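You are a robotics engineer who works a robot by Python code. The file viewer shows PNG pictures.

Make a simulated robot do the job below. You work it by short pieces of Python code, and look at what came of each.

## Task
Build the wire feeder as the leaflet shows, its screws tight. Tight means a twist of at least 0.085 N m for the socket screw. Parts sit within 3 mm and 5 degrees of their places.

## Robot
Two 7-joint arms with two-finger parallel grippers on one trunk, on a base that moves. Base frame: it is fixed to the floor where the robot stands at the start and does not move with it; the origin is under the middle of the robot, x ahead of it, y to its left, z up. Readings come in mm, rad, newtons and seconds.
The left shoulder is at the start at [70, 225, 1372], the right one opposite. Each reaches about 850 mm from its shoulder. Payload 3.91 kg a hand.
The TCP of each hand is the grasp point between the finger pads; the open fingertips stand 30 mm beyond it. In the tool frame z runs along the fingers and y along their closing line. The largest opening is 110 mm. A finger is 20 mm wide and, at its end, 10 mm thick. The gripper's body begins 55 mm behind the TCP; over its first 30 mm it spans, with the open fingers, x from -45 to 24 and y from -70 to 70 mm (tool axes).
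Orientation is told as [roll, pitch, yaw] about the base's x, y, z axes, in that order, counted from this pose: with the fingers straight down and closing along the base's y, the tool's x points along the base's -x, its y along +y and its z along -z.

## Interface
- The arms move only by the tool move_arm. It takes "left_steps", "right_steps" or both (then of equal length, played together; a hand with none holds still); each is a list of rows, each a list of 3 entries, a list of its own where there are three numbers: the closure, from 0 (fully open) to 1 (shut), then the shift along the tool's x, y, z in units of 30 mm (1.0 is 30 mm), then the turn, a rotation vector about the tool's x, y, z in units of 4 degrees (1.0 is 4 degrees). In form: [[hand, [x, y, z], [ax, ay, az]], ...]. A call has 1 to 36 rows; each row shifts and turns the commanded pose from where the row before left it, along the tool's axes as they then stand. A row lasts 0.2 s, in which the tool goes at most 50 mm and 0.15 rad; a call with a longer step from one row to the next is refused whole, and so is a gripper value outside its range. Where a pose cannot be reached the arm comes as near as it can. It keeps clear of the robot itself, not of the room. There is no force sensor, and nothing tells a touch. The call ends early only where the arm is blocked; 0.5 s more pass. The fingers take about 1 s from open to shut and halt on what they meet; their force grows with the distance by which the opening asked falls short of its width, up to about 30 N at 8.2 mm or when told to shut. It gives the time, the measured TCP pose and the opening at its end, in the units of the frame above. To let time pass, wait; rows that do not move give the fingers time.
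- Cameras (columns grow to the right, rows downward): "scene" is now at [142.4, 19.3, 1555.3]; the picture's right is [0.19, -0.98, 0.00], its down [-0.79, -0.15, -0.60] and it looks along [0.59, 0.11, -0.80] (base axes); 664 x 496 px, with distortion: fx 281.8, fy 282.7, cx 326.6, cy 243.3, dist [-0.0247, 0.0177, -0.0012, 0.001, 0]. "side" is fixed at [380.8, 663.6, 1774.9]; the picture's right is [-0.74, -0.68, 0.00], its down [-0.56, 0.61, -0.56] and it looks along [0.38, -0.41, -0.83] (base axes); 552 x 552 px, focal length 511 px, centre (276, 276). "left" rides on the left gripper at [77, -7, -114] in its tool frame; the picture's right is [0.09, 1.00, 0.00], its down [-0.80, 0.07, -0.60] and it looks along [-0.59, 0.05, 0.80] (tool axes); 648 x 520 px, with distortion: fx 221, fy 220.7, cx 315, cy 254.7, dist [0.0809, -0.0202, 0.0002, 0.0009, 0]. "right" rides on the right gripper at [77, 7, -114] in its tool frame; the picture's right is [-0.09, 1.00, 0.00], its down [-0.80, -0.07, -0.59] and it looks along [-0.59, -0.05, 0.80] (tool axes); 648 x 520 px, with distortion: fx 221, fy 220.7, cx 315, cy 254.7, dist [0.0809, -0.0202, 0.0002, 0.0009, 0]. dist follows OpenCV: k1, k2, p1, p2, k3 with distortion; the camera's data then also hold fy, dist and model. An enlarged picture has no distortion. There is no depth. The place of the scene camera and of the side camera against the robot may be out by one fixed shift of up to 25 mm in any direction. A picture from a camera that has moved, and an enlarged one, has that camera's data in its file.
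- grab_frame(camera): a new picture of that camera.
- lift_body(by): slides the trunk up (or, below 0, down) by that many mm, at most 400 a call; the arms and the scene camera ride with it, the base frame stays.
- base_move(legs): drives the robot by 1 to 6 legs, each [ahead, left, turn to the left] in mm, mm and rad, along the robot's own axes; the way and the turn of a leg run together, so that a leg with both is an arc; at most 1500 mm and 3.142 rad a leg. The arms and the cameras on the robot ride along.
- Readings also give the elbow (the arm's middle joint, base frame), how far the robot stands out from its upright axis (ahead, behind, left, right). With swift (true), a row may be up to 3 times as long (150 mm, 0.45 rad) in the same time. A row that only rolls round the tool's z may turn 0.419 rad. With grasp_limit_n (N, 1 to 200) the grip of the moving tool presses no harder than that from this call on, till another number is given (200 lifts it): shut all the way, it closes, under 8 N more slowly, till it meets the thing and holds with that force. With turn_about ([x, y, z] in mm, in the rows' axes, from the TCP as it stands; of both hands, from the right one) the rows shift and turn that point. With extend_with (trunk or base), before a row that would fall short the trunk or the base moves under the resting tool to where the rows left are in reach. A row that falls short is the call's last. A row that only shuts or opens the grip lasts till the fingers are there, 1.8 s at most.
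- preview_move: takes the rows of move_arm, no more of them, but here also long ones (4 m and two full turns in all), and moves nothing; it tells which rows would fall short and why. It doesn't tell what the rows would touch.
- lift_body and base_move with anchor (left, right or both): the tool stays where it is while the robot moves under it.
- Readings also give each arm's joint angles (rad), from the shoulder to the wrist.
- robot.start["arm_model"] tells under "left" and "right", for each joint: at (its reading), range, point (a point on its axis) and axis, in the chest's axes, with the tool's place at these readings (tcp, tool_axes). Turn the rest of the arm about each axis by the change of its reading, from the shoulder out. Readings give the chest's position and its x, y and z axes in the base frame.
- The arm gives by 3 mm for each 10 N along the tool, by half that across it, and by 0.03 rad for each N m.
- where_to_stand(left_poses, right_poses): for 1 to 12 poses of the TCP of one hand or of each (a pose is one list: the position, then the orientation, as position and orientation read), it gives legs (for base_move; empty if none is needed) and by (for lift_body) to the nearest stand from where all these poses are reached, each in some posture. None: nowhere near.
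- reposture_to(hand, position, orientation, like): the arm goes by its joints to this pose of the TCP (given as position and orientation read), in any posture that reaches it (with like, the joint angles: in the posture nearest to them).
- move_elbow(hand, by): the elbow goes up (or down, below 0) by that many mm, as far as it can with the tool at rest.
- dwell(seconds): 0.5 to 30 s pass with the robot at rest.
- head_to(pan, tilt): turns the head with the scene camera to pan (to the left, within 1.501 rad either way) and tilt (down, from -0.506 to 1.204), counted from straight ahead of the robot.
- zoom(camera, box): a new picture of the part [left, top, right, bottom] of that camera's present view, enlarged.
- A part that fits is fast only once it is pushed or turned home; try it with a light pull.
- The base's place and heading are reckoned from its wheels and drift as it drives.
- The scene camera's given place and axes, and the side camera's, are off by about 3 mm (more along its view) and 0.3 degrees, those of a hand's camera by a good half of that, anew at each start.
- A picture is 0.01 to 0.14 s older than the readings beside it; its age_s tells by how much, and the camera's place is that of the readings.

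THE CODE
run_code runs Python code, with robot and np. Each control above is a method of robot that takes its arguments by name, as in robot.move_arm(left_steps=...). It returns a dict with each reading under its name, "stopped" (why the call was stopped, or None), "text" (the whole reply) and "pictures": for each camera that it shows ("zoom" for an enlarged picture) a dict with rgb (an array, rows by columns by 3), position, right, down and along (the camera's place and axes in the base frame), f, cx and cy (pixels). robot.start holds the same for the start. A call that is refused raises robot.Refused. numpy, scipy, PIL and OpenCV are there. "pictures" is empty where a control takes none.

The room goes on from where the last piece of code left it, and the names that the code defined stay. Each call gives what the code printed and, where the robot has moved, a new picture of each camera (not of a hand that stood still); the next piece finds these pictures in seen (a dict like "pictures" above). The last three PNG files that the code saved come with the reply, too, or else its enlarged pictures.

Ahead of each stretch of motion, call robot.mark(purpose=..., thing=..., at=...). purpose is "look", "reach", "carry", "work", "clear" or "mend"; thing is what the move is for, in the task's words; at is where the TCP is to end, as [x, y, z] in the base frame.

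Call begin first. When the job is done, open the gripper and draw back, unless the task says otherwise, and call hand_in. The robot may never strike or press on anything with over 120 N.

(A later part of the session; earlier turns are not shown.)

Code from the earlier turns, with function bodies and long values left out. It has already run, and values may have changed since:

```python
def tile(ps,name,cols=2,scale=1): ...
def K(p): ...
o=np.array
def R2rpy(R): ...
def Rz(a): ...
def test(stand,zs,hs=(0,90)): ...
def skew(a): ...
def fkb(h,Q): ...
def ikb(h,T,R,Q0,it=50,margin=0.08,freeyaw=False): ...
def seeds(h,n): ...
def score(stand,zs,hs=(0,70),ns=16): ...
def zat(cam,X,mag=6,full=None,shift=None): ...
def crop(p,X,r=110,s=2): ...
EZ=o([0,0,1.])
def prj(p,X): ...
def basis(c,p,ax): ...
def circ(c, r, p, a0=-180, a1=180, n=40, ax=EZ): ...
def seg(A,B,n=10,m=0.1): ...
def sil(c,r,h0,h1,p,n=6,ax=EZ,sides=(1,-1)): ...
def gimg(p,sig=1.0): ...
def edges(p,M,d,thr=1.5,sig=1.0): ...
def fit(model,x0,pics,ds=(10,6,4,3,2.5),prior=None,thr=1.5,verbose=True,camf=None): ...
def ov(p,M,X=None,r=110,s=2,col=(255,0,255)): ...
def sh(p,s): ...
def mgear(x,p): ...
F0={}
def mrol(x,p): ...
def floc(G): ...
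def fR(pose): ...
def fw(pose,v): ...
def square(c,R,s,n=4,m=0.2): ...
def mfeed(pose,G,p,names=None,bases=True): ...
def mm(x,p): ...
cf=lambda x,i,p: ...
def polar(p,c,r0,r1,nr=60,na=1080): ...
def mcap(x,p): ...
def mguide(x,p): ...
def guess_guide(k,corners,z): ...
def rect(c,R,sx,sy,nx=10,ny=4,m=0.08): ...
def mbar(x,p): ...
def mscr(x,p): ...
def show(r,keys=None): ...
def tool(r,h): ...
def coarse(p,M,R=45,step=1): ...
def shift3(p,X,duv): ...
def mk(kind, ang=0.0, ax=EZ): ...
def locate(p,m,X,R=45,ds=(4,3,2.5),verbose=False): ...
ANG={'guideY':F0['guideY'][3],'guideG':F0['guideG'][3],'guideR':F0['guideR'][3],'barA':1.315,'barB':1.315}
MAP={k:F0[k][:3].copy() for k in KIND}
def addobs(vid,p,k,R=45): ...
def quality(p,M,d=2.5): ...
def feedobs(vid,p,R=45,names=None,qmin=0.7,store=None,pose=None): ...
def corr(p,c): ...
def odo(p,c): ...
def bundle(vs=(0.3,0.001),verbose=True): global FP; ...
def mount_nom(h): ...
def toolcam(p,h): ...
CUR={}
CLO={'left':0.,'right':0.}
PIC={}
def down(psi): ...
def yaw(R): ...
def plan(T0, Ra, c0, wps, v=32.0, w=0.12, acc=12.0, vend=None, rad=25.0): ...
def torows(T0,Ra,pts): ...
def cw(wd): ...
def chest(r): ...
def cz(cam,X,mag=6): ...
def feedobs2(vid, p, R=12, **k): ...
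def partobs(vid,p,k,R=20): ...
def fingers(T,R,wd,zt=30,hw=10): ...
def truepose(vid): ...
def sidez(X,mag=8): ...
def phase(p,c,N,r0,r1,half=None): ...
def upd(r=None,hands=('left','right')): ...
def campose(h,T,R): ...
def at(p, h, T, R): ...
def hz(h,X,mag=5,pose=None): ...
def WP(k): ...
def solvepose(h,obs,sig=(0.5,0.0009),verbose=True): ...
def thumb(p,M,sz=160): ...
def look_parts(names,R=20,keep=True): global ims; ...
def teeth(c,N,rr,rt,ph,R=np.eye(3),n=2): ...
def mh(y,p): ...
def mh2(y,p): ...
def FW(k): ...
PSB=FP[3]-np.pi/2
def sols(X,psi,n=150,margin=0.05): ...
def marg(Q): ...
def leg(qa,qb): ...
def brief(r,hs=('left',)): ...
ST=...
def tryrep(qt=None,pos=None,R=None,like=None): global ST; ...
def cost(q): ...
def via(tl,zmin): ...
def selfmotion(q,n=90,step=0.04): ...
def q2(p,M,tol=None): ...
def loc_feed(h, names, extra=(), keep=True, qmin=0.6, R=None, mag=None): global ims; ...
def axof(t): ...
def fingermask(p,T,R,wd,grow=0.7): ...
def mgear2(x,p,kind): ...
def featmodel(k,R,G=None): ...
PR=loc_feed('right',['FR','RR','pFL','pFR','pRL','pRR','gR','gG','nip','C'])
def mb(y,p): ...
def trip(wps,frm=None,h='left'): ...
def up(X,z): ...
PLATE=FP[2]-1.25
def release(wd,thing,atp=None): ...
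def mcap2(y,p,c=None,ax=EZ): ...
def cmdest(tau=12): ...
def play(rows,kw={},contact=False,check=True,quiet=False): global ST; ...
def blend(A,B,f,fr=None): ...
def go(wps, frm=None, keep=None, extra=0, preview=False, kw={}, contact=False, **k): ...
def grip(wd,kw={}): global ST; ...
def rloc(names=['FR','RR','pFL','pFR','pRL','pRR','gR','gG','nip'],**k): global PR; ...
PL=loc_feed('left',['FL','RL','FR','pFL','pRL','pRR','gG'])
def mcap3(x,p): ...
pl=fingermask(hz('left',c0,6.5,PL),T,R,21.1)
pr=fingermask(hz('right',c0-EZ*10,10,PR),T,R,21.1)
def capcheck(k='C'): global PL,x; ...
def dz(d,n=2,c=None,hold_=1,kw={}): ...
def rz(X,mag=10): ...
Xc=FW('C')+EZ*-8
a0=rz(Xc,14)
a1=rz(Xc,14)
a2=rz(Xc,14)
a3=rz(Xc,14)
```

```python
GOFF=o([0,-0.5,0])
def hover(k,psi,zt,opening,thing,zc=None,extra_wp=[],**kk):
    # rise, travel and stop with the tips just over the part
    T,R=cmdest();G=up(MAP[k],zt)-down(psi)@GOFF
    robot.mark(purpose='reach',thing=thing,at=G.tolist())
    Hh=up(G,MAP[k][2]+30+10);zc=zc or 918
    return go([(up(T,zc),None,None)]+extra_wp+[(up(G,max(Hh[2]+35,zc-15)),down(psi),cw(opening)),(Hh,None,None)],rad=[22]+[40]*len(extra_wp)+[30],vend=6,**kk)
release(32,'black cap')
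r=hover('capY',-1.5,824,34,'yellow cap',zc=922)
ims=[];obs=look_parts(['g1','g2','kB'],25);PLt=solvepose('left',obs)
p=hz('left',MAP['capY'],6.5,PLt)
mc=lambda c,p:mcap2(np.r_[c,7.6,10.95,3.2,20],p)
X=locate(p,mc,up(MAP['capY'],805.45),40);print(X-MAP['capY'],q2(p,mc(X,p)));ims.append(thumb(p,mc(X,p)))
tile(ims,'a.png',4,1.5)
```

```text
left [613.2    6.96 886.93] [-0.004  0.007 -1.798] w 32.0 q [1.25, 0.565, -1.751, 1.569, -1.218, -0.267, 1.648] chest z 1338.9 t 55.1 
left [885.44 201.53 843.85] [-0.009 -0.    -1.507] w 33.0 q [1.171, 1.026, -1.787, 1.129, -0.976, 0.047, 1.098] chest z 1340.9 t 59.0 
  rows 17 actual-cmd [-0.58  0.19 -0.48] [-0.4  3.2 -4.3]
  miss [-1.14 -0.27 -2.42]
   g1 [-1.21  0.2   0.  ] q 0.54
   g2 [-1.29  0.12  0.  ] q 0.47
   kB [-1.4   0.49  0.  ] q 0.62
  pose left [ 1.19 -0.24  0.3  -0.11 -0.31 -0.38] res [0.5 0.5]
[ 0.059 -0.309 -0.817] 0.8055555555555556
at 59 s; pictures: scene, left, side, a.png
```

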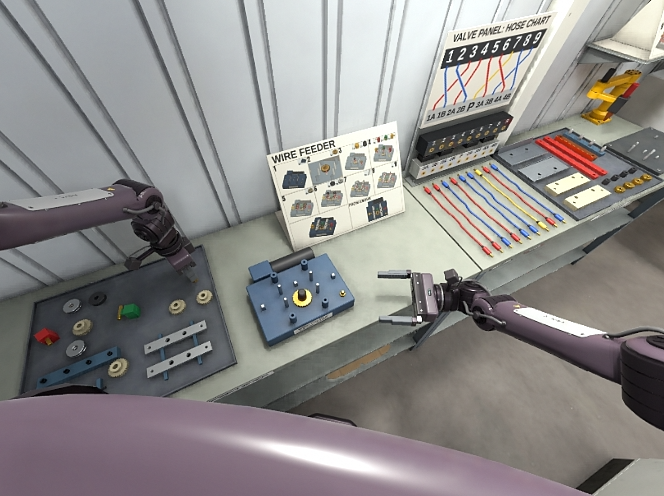

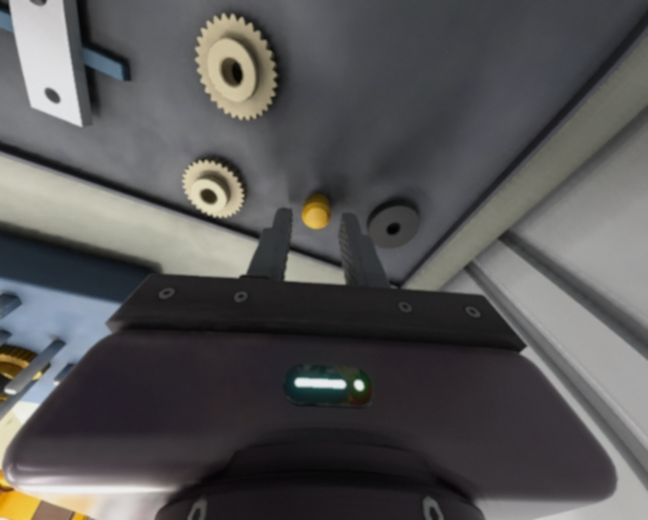

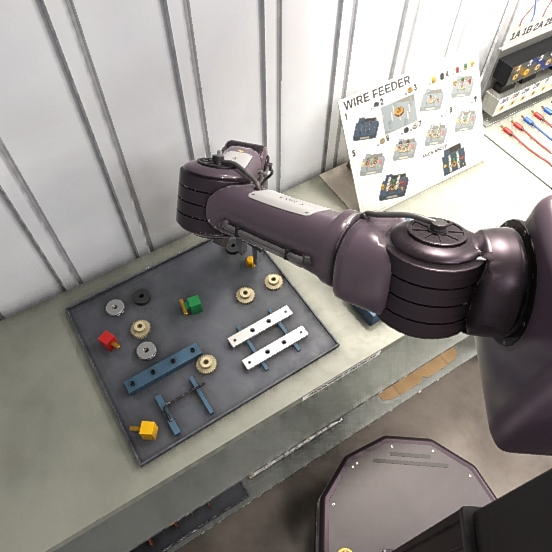

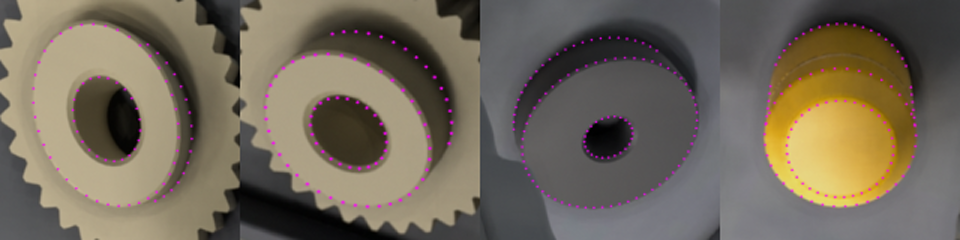

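```python
pk=hz('left',MAP['kB'],4.5,PLt)
def mrol2(y,p,ax=EZ):
    c=y[:3];return np.vstack([circ(c,y[3],p,n=64,ax=ax),circ(c,y[4],p,n=32,ax=ax),circ(c-ax*y[6],y[5],p,-60,60,20,ax)])
yk=fit(mrol2,np.r_[MAP['kB'][:2],797.4,19.3,6.2,19.8,11.5],[pk],prior=[1,1,.02,1,1,1,1],ds=(4,3,2));tk=thumb(pk,mrol2(yk,pk),600)
def descend(G,psi,model,X,wd,PLt,keep=0.5,qmin=0.4,via=10):
    R=down(psi) if np.isscalar(psi) else psi
    r=go([(G+EZ*via,R,None),(G,None,None)],frm=PLt,keep=keep,v=9,acc=5,vend=3,rad=5)
    T,R=CUR['left'];p1=fingermask(hz('left',X,4.5),T,R,ST['left_width']);X2=locate(p1,model,X,30);q=q2(p1,model(X2,p1));e=R.T@(X2-T)-GOFF
    print('  before closing: part in hand',e.round(2),'q %.2f'%q)
    if np.abs(e[:2]).max()>3 or q<qmin:
        tile([thumb(p1,model(X2,p1),500),hz('left',X,2)],'c.png');raise RuntimeError('part not between the fingers')
    return grip(wd)
r=descend(up(X,824.3)-down(-1.5)@GOFF,-1.5,mc,X,12,PLt)
def carry(Xt,psi,hold,drop,thing,zc=928,clear=4.5,**kk):
    # Xt: top of the pin; hold: part's reference point in the tool frame; drop: its height over the part's underside
    T,R=cmdest();Rt=down(psi) if np.isscalar(psi) else psi;H=Xt+EZ*(drop+clear)-Rt@hold
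    robot.mark(purpose='carry',thing=thing,at=H.tolist())
    return go([(up(T,zc-12),None,None),(up(H,max(zc,H[2]+14)),Rt,None),(H,None,None)],rad=[35,14],vend=5,**kk)
hold=o([0,-0.5,CUR['left'][0][2]-805.45])
r=carry(FW('nip'),PSB,hold,20,'yellow cap to the brass nipple',zc=930)
tile([tk,hz('left',FW('nip'),2.5),hz('right',FW('nip'),4)],'a.png')
```

```text
fit [950.01 196.98 797.4   19.33   6.21  19.56  12.13] inl 83/116 med 0.30
left [887.02 201.23 824.78] [ 0.001  0.002 -1.496] w 33.0 q [1.127, 0.984, -1.787, 1.07, -0.934, 0.051, 1.1] chest z 1340.9 t 61.0 
  rows 4 actual-cmd [ 0.02 -0.11  0.13] [0.9 0.9 1.6]
  miss [ 0.37 -0.26  0.48]
  before closing: part in hand [ 0.57 -1.2  19.33] q 0.56
left [886.89 200.43 823.72] [-0.001  0.001 -1.496] w 20.8 q [1.127, 0.986, -1.787, 1.072, -0.935, 0.051, 1.1] chest z 1340.9 t 61.7 
left [554.45 -81.99 886.52] [-0.002 -0.    -1.8  ] w 20.8 q [1.297, 0.213, -1.812, 1.272, -1.204, -0.171, 1.724] chest z 1342.2 t 67.0 
  rows 22 actual-cmd [-0.01  0.5  -0.46] [-0.1  2.2  2.8]
  miss [ 0.06  0.61 -0.7 ]
at 67 s; pictures: scene, left, side, a.png
```

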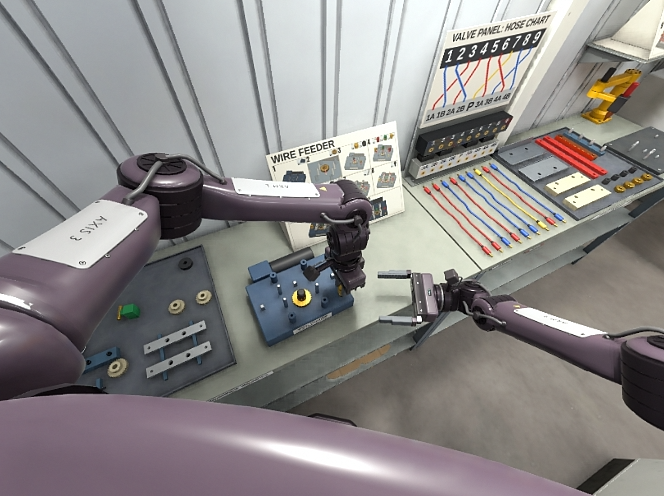

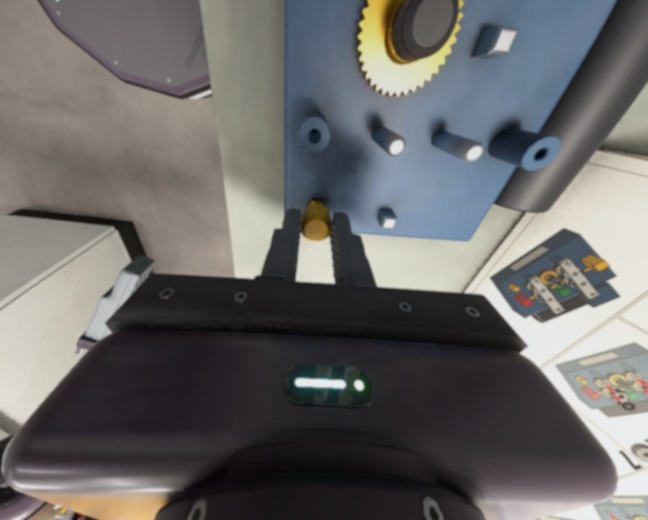

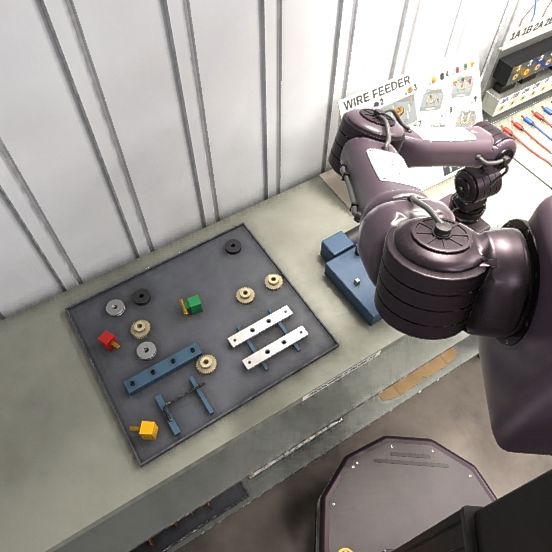

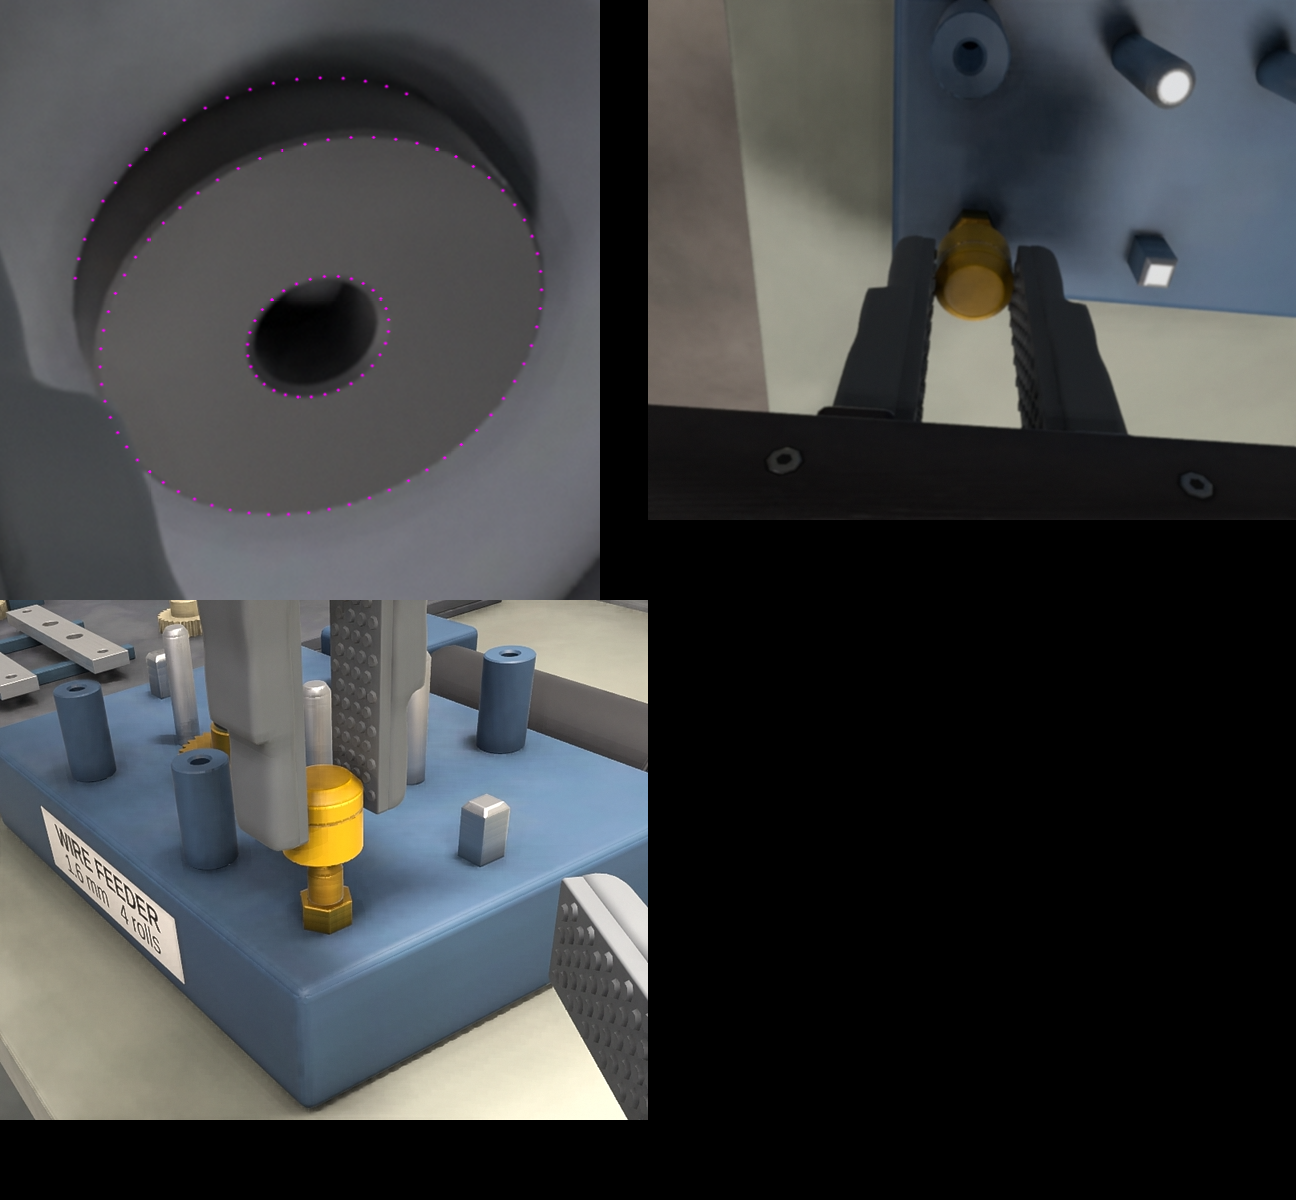

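```python
def both(model,x0f,ln,rn,magl=6.5,magr=None,ds=(12,8,5,3,2),prior=None,keep=True,look=10,r=220,lextra=(),rextra=()):
    # locate both cameras on the feeder, then fit the held part in the two pictures
    global PL,PR,ims,pl,pr
    ims=[];PR=loc_feed('right',rn,keep=keep,extra=rextra);PL=loc_feed('left',ln,keep=keep,extra=lextra);T,R=PL;x0=x0f(T,R);c0=x0[:3];wd=ST['left_width']
    magr=magr or np.linalg.norm(c0-PIC['right']['position'])/35
    pl=fingermask(hz('left',c0,magl,PL),T,R,wd);pr=fingermask(hz('right',c0-EZ*look,magr,PR),T,R,wd)
    x=fit(model,x0,[pl,pr],ds=ds,prior=prior)
    tile([ov(p,model(x,p),r=r,s=350/r) for p in(pl,pr)],'b.png');print('  TCP',T.round(2),'in hand',(R.T@(x[:3]-T)).round(2),'tilt',x[3:5].round(3));return x
x=both(mcap3,lambda T,R:np.r_[T+R@hold,0,0],['FR','RR','pFR','pRR','gR','gG'],['FL','FR','pFL','pFR','pRR','gR','gY'],prior=[2,2,1,.02,.02])
T,R=PL;hold=R.T@(x[:3]-T);e=x[:3]-axof(x[3:5])[:,2]*20-FW('nip');print('bottom to nipple',e)
```

```text
pose right [ 0.93 -0.6   0.28  0.38  0.02 -1.33] res [0.2 0.5 0.3 1.  0.9 0.5 1. ]
  used ['FFL', 'FFR', 'FpFL', 'FpFR', 'FpRR', 'FgR', 'FgY']
  pose left [ 0.06 -0.5   0.3  -0.28  0.06  0.63] res [0.5 0.2 2.8 0.7]
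  used ['FpFR', 'FpRR', 'FgR', 'FgG']
  fit [554.1  -81.6  868.22  -0.01   0.  ] inl 81/216 med 0.42
  TCP [554.51 -82.49 886.82] in hand [ 0.79 -0.56 18.6 ] tilt [-0.006  0.002]
bottom to nipple [0.154 0.778 3.773]
at 67 s; pictures: b.png
```

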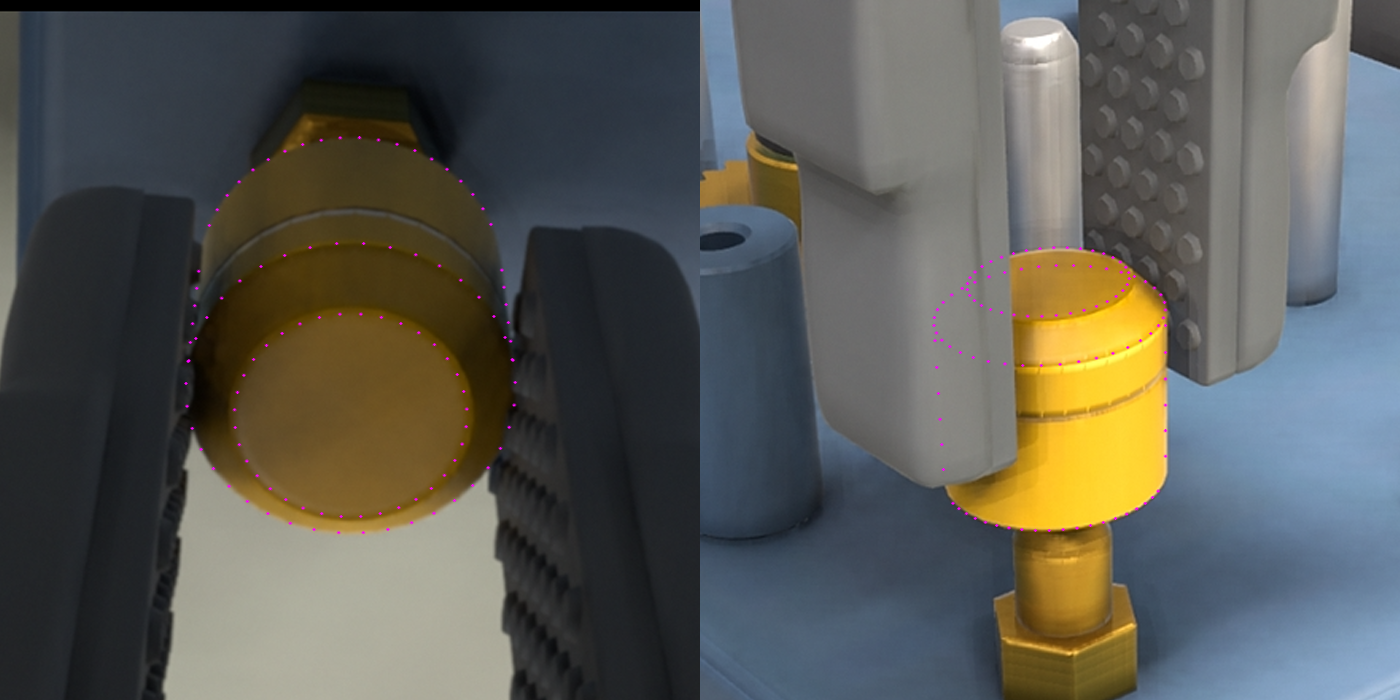

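```python
T1=T-e*[1,1,0];zs_=T[2]-e[2]-11.2
robot.mark(purpose='work',thing='press the yellow cap onto the brass nipple',at=up(T1,zs_).tolist())
r=go([(T1-EZ*2,None,None),(up(T1,zs_-5),None,None)],frm=PL,keep=0.7,v=4,acc=3,rad=1,contact=True,extra=1)
x=both(mcap3,lambda T,R:np.r_[T+R@hold,0,0],['FR','RR','pFR','pRR','gR'],['FL','FR','pFL','pFR','pRR','gR','gY'],prior=[2,2,1,.01,.01],keep=False)
print('bottom',x[2]-20,'off',x[:2]-FW('nip')[:2],'press',PL[0][2]-cmdest()[0][2]);Ts=PL[0]
```

```text
left [554.88 -82.96 872.11] [-0.001  0.001 -1.801] w 20.8 q [1.271, 0.19, -1.824, 1.216, -1.176, -0.173, 1.695] chest z 1341.0 t 68.5 
  rows 7 actual-cmd [0.45 0.51 5.02] [ 0.8 -0.   2.3]
  miss [0.53 0.31 5.27]
  pose right [ 0.25  0.44  0.09 -0.16  0.05 -0.04] res [ 0.6 17.1  0.7  0.4  0.9  0.8]
  used ['FFL', 'FFR', 'FpFL', 'FpFR', 'FpRR', 'FgR']
  pose left [-0.61 -0.48  0.16 -0.25  0.2   0.36] res [0.9 1.  2.4]
  used ['FpFR', 'FpRR', 'FgR']
  fit [553.89 -82.53 853.67  -0.    -0.  ] inl 83/216 med 0.46
  TCP [554.27 -83.44 872.27] in hand [ 0.79 -0.57 18.6 ] tilt [-0.003 -0.003]
bottom 833.6724817010793 off [-0.016 -0.042] press 5.174733505117615
at 69 s; pictures: scene, left, side, b.png
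```

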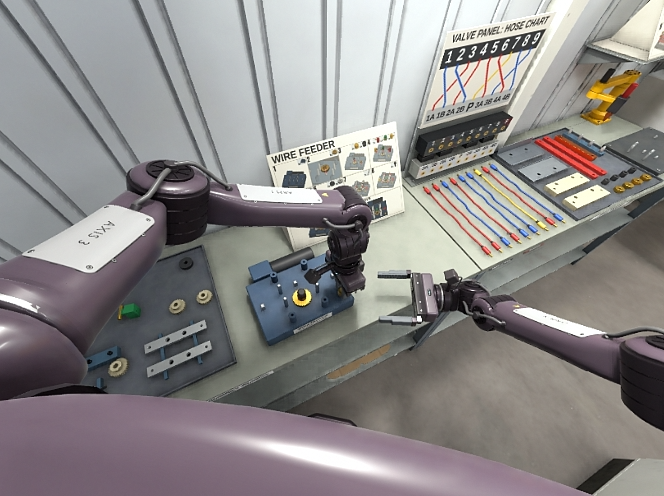

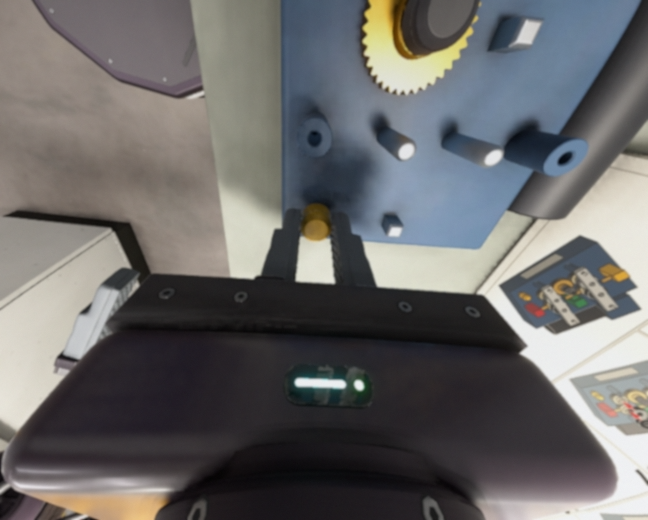

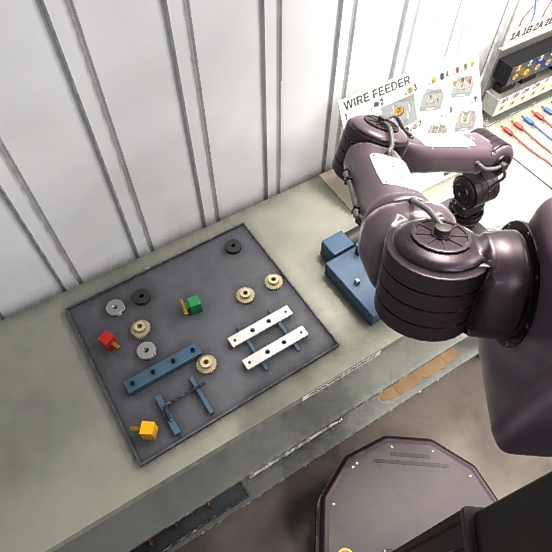

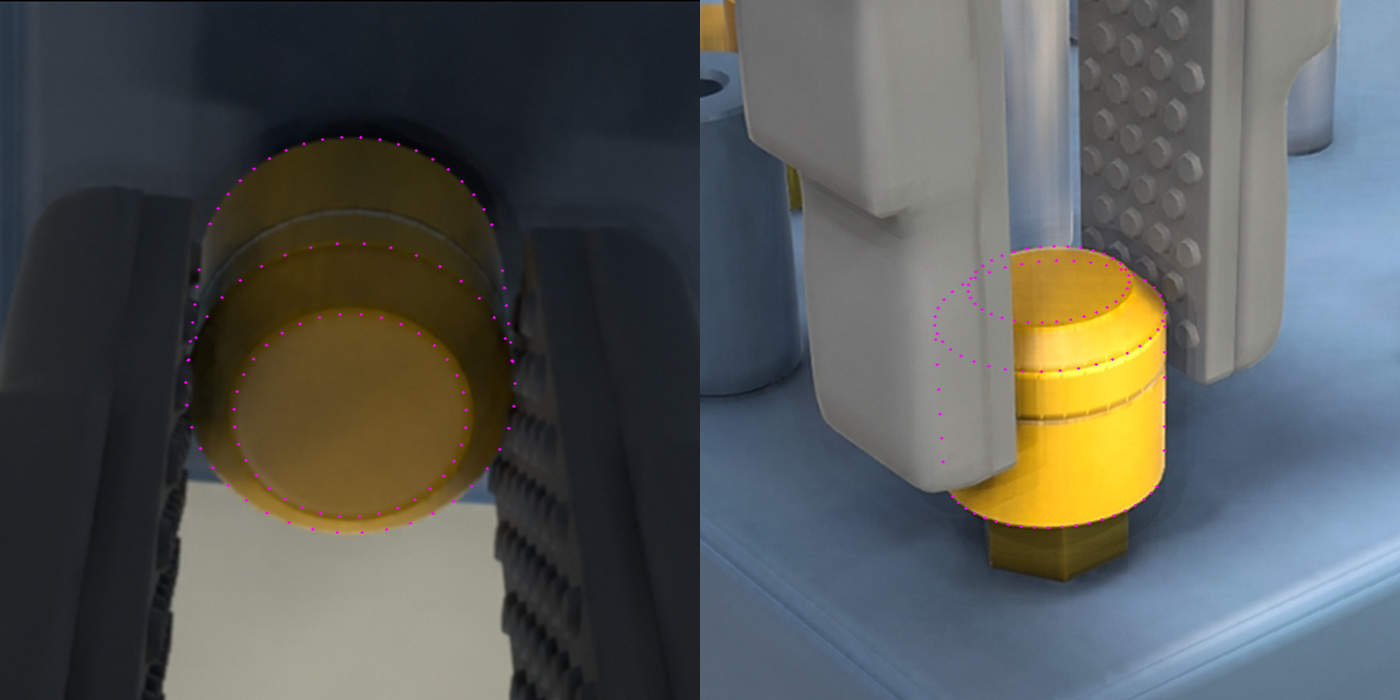

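```python
def pulltest(ln,Ts,amount=2.0):
    d=Ts[2]-cmdest()[0][2]+amount;dz(d,3,hold_=0)
    P=loc_feed('left',ln,keep=False);rise=P[0][2]-Ts[2];print('  pulled %.1f, rose %.2f'%(amount,rise));return rise
rise=pulltest(['FR','RR','pFR','pRR','gR'],Ts)
assert rise<0.9
def mguide2(c,ang,p,Rt=np.eye(3),s=12.,H=36.):
    R=Rt@Rz(ang);out=[square(c,R,s-.15,8,0.1)];ez=R[:,2]
    for i in range(4):
        n=R@Rz(i*np.pi/2);A=c+n@o([s,s,0]);B=c+n@o([s,-s,0]);vis=(p['position']-A)@n[:,0]>8;vis2=(p['position']-A)@n[:,1]>8
        if vis: out.append(seg(A-ez*H,B-ez*H,8))
        if vis!=vis2: out.append(seg(A,A-ez*H,10))
    return np.vstack(out)
release(32,'yellow cap')
ANG['guideR']=F0['guideR'][3]+0.008
psi=ANG['guideR']+np.pi;print(psi)
r=hover('guideR',psi,833.5,37,'red guide',zc=918)
ims=[];obs=look_parts(['sB','g4','scr1'],25);tile(ims+[hz('left',MAP['guideR'],3)],'a.png',2)
```

```text
left [554.91 -82.99 872.09] [-0.001  0.003 -1.8  ] w 20.8 q [1.272, 0.197, -1.822, 1.23, -1.182, -0.18, 1.702] chest z 1339.5 t 69.3 
  rows 3 actual-cmd [ 0.47  0.48 -2.19] [ 2.8 -0.4  2.4]
  pose left [-0.66 -0.49  0.17 -0.25  0.19  0.37] res [1.  0.9 2.4]
  used ['FpFR', 'FpRR', 'FgR']
  pulled 2.0, rose -0.02
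left [553.52 -82.91 873.75] [-0.001  0.003 -1.799] w 32.1 q [1.274, 0.197, -1.82, 1.232, -1.185, -0.178, 1.705] chest z 1339.8 t 70.4 
0.19007812384624057
left [956.26 556.76 862.62] [0.004 0.003 0.192] w 36.9 q [0.963, 1.405, -1.981, 0.773, -0.681, 0.565, 2.323] chest z 1340.0 t 77.5 
  rows 30 actual-cmd [0.03 0.4  0.38] [2.2 3.3 1. ]
  miss [-0.14  0.63  0.96]
   sB [-0.57 -1.01  0.  ] q 0.60
   g4 [-0.82 -0.95  0.  ] q 0.57
   scr1 [-0.73 -1.24  0.  ] q 0.57
at 78 s; pictures: scene, left, side, a.png
```

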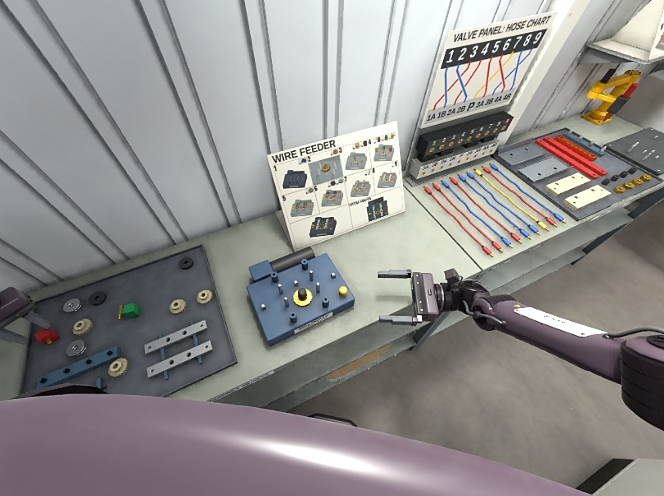

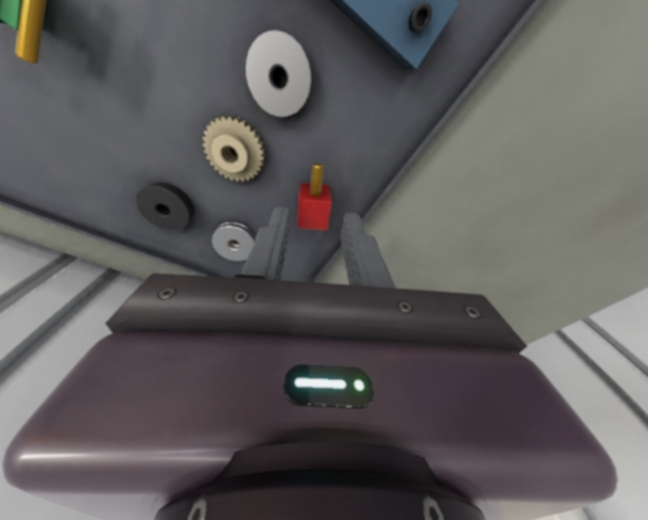

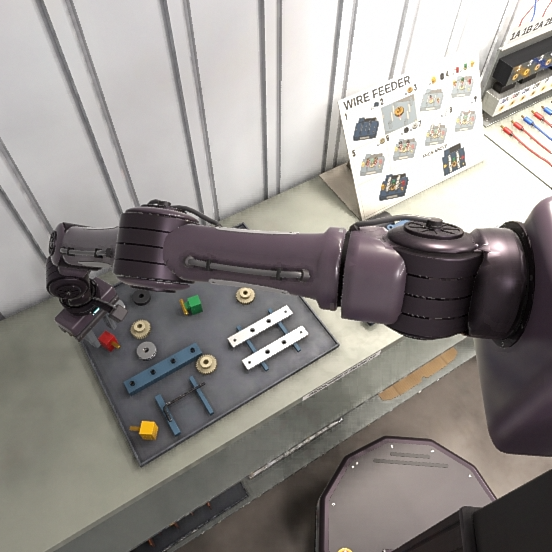

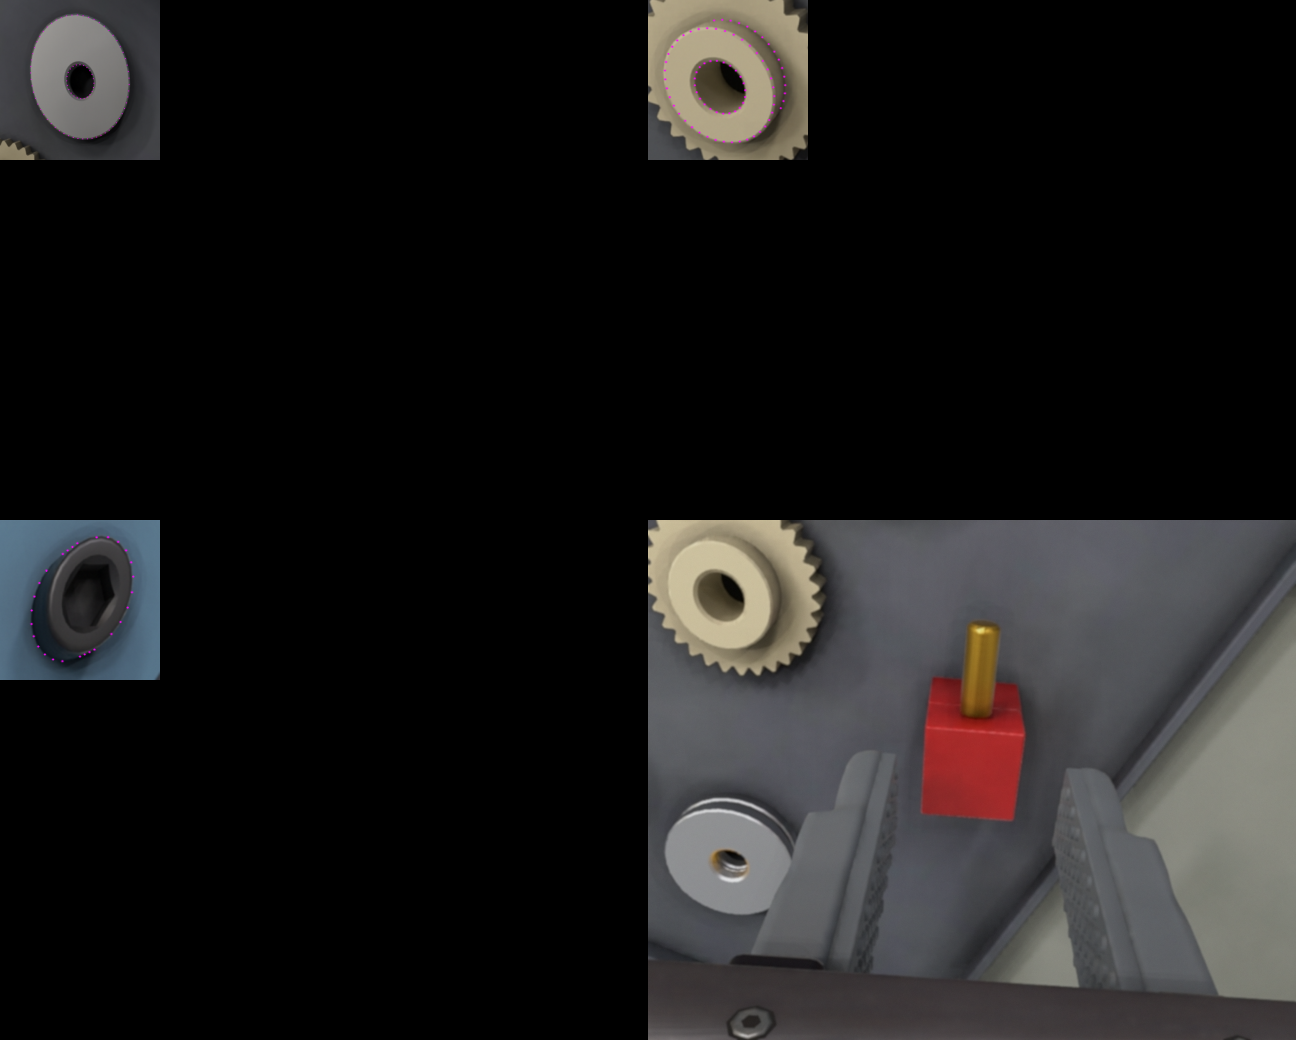

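```python
def fitguide(k,PLt):
    p=hz('left',MAP[k],5,PLt);X=locate(p,lambda c,p:mguide2(c,ANG[k],p),up(MAP[k],821.45),30)
    y=fit(lambda y,p:mguide2(o([y[0],y[1],821.45]),y[2],p,s=y[3]),[X[0],X[1],ANG[k],12],[p],prior=[2,2,.05,.3],ds=(3,2,2))
    ims.append(thumb(p,mguide2(up(y,821.45),y[2],p),320));print(k,y[:2]-MAP[k][:2],y[2]-ANG[k]);return up(y,821.45),y[2]
PLt=solvepose('left',obs);ims=[];X,ang=fitguide('guideR',PLt);tile(ims,'a.png',1)
psi=ang+np.pi
r=descend(up(X,833.5)-down(psi)@GOFF,psi,lambda c,p:mguide2(c,ang,p),X,14,PLt,via=17)
hold=o([0,-0.5,CUR['left'][0][2]-821.45])
r=carry(FW('gR'),PSB,hold,36,'red guide to its square peg',zc=934,v=42,w=0.14)
def mguide3(x,p): return mguide2(x[:3],x[5],p,axof(x[3:5]))
x=both(mguide3,lambda T,R:np.r_[T+R@hold,0,0,yaw(R)],['FR','RR','pFR','pRR','gG'],['FL','FR','pFL','pFR','gY','C'][:5],magl=5,prior=[2,2,1,.01,.01,.02],look=18,r=260)
T,R=PL;hold=R.T@(x[:3]-T);e=x[:3]-axof(x[3:5])[:,2]*36-FW('gR');print('bottom to peg',e,'yaw off',x[5]-PSB)
```

```text
pose left [ 0.69  1.02  0.29  0.11 -0.05 -0.49] res [0.9 0.5 1. ]
  fit [956.55 555.55  -2.95  11.99] inl 46/60 med 0.45
guideR [ 0.058 -0.09 ] 0.0053707596182723805
left [956.58 554.09 834.93] [-0.001  0.002  0.192] w 36.9 q [0.836, 1.325, -1.96, 0.689, -0.564, 0.616, 2.41] chest z 1340.0 t 79.0 
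  rows 5 actual-cmd [-0.01 -1.06  1.12] [-1.3  3.1 -2.5]
  miss [ 0.12 -1.96  1.43]
  before closing: part in hand [-0.13 -0.07 13.48] q 0.92
left [956.9  553.9  834.58] [-0.001  0.003  0.192] w 23.4 q [0.834, 1.319, -1.962, 0.682, -0.564, 0.621, 2.41] chest z 1340.0 t 79.7 
left [609.37 -97.65 897.21] [ 0.002  0.006 -1.8  ] w 23.4 q [1.328, 0.227, -1.805, 1.131, -1.211, -0.099, 1.58] chest z 1340.9 t 86.0 
  rows 26 actual-cmd [-0.63  0.15  0.16] [ 4.9 -3.3  3.7]
  miss [-0.8   0.18 -0.05]
  pose right [-0.41  0.47  0.03  0.28 -0.06  0.21] res [0.2 0.5 0.4 0.4]
  used ['FFL', 'FFR', 'FpFL', 'FpFR']
  pose left [ 0.34  0.62 -0.41  0.    0.3   0.44] res [0.6 2.4 0.3 0.5 1.2]
  used ['FFR', 'FRR', 'FpFR', 'FpRR', 'FgG']
  fit [609.28 -97.04 883.82   0.01  -0.    -1.8 ] inl 40/128 med 0.24
  TCP [609.71 -97.03 896.8 ] in hand [-0.18 -0.44 12.98] tilt [ 0.006 -0.004]
bottom to peg [-0.262  0.875  4.2  ] yaw off 0.007380094134279203
at 86 s; pictures: scene, left, side, a.png, b.png
```

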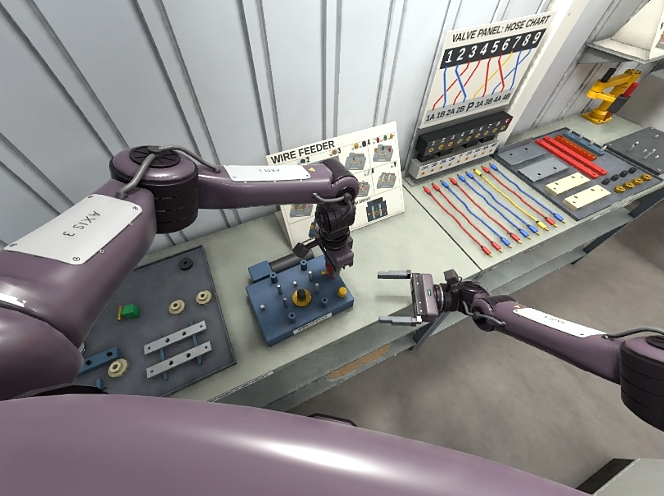

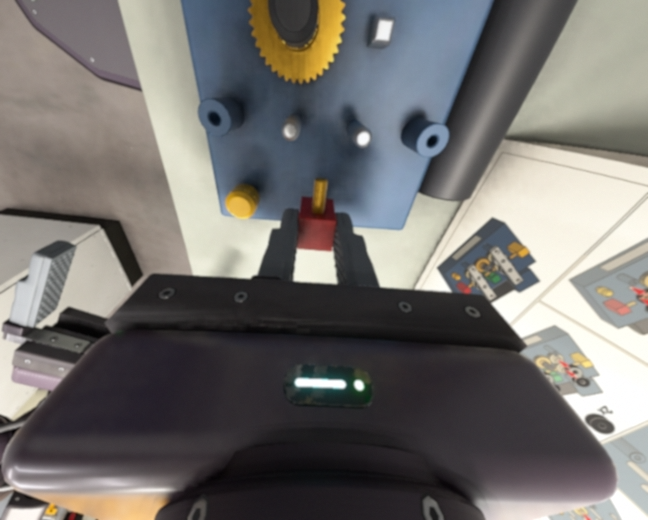

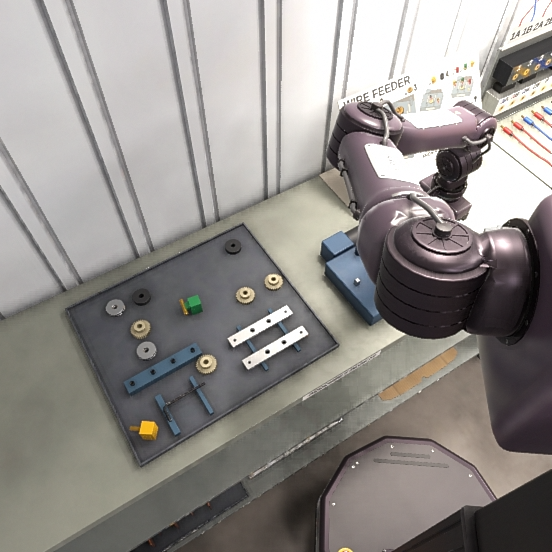

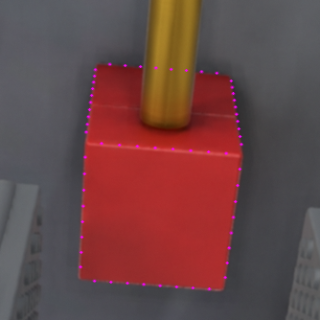

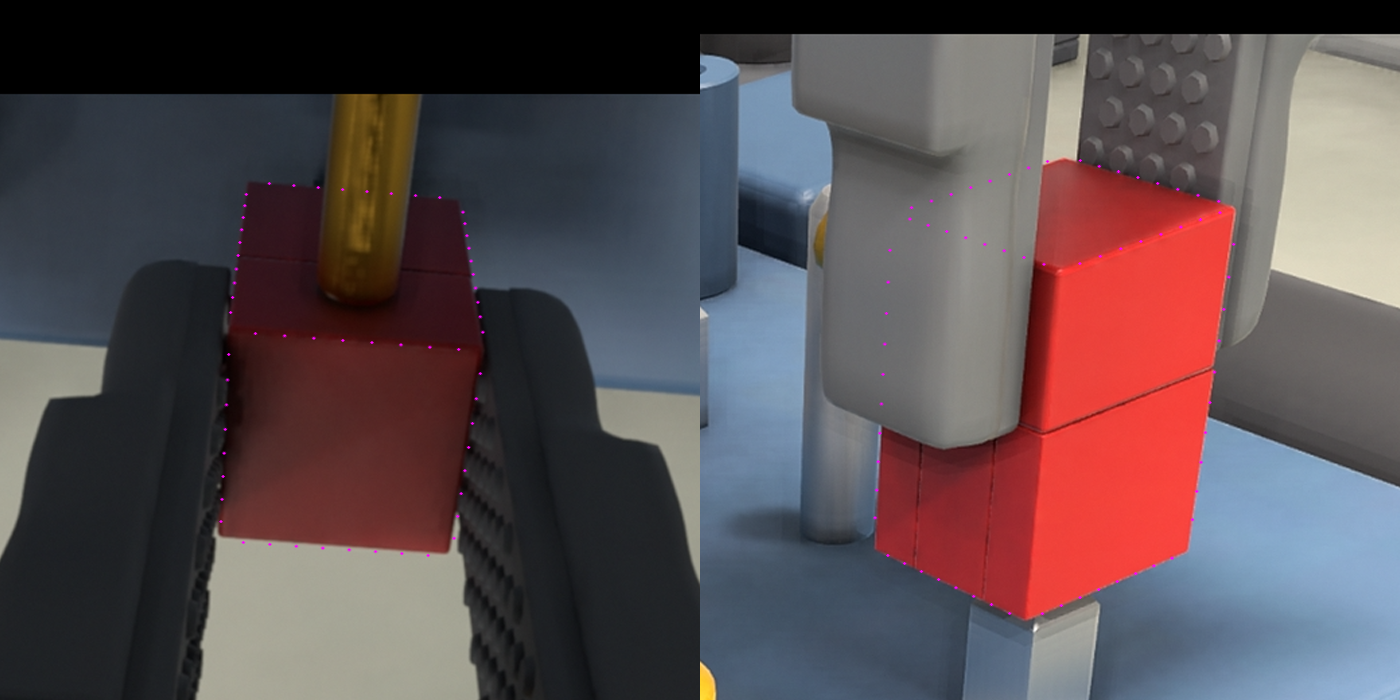

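```python
def insert(T,R,e,zseat,press,thing,Rn=None,purpose='work',v=5,lead=2):
    # e: offset of the part's underside from the pin's top; zseat: height of the TCP when seated
    T1=T-e*[1,1,0];robot.mark(purpose=purpose,thing=thing,at=up(T1,zseat).tolist())
    return go([(T1-EZ*min(lead,max(e[2]-1.5,0.2)),Rn,None),(up(T1,zseat-press),None,None)],frm=(T,R),keep=0.7,v=v,acc=3,rad=1,contact=True,extra=1)
zs_=PLATE+36+hold[2]
r=insert(T,R,e,zs_,5,'press the red guide onto its peg',Rn=Rz(PSB-x[5])@R)
x=both(mguide3,lambda T,R:np.r_[T+R@hold,0,0,yaw(R)],['FR','RR','pFR','pRR'],['FL','FR','pFL','pFR'],magl=5,prior=[2,2,1,.01,.01,.02],look=18,r=260,keep=False)
print('bottom over plate',x[2]-36-PLATE,'off',x[:2]-FW('gR')[:2],'yaw',x[5]-PSB,'press',PL[0][2]-cmdest()[0][2]);Ts=PL[0]
```

```text
left [610.48 -97.68 874.94] [ 0.002  0.005 -1.808] w 23.4 q [1.286, 0.192, -1.824, 1.047, -1.171, -0.096, 1.529] chest z 1341.5 t 87.6 
  rows 8 actual-cmd [0.3  0.75 5.47] [ 2.1 -1.4  1.2]
  miss [0.51 0.23 5.52]
  pose right [ 0.01  0.43  0.08  0.25 -0.05 -0.4 ] res [0.7 1.  0.8 0.5]
  used ['FFL', 'FFR', 'FpFL', 'FpFR']
  pose left [-0.41 -0.63 -0.35 -0.08  0.09  0.2 ] res [0.4 0.3]
  used ['FpFR', 'FpRR']
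  fit [609.82 -98.39 861.56   0.     0.    -1.8 ] inl 40/128 med 0.22
  TCP [610.08 -98.31 874.58] in hand [-0.19 -0.26 13.02] tilt [0.002 0.003]
bottom over plate 0.11686619948079624 off [ 0.132 -0.672] yaw 0.002106184467439487 press 5.12124165171997
at 88 s; pictures: scene, left, side, b.png
```

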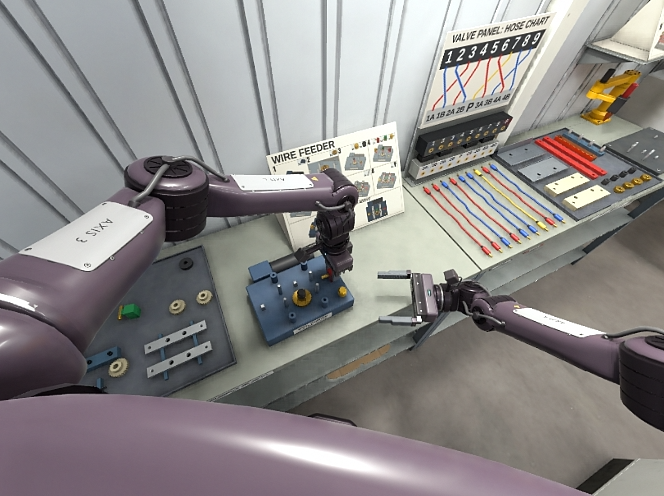

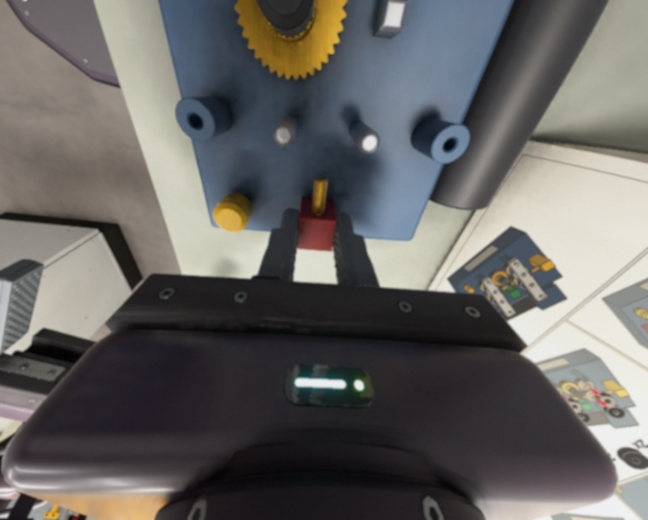

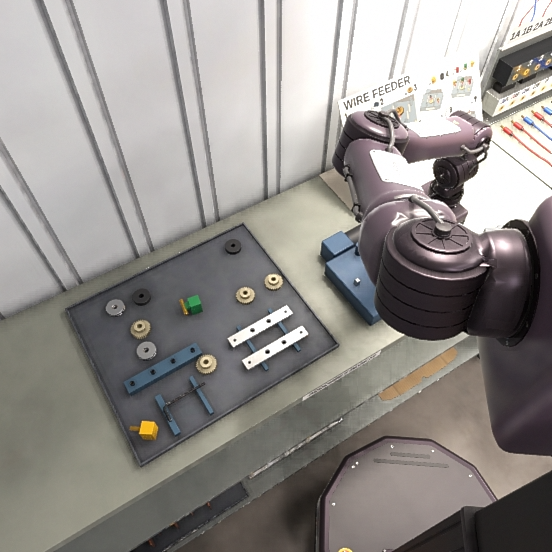

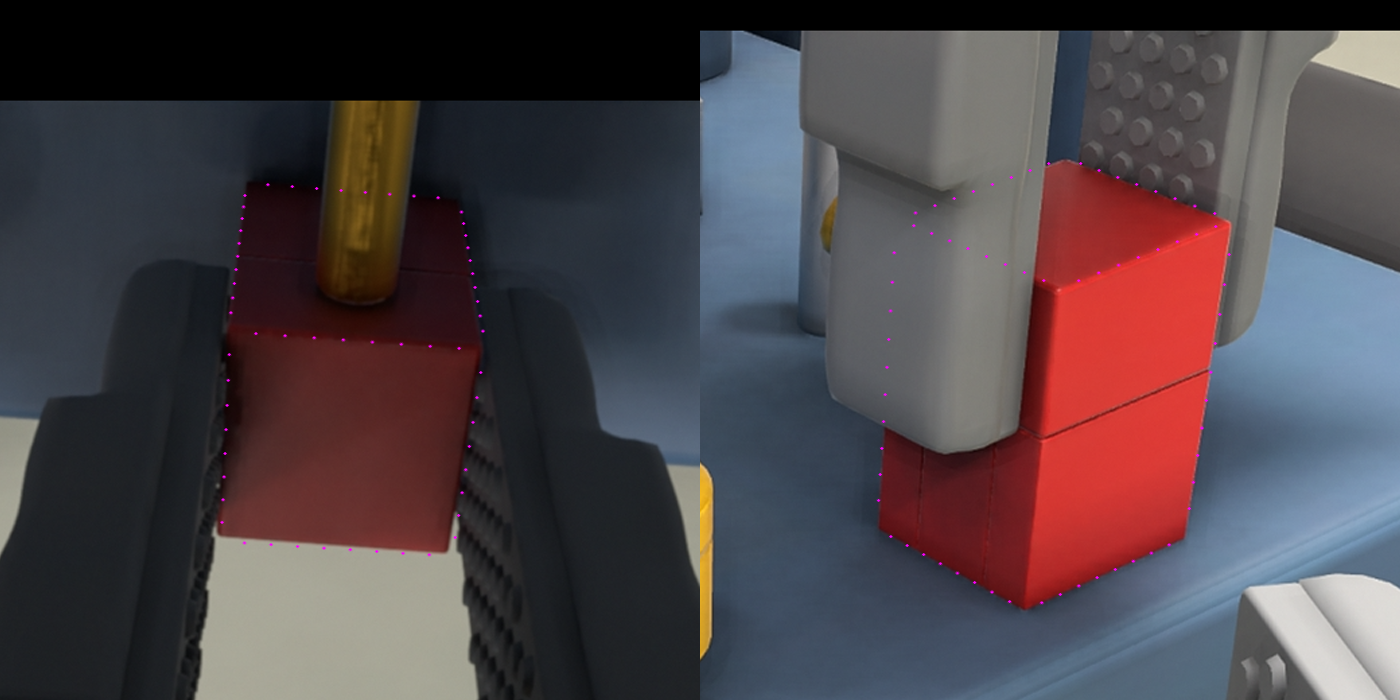

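```python
rise=pulltest(['FR','RR','pFR','pRR'],Ts)
tile([hz('right',FW('gR'),6)],'a.png',1)
```

```text
left [608.71 -98.25 877.15] [ 0.005  0.006 -1.808] w 23.4 q [1.312, 0.199, -1.852, 1.08, -1.164, -0.08, 1.562] chest z 1339.9 t 88.6 
  rows 3 actual-cmd [-1.48  0.18  0.57] [ 2.7 -4.8  1.9]
  pose left [ 1.12  0.13 -0.48 -0.01  0.15 -0.1 ] res [2.5 0.2 1.1]
  used ['FRR', 'FpFR', 'FpRR']
  pulled 2.0, rose 2.08
at 89 s; pictures: scene, side, a.png
```

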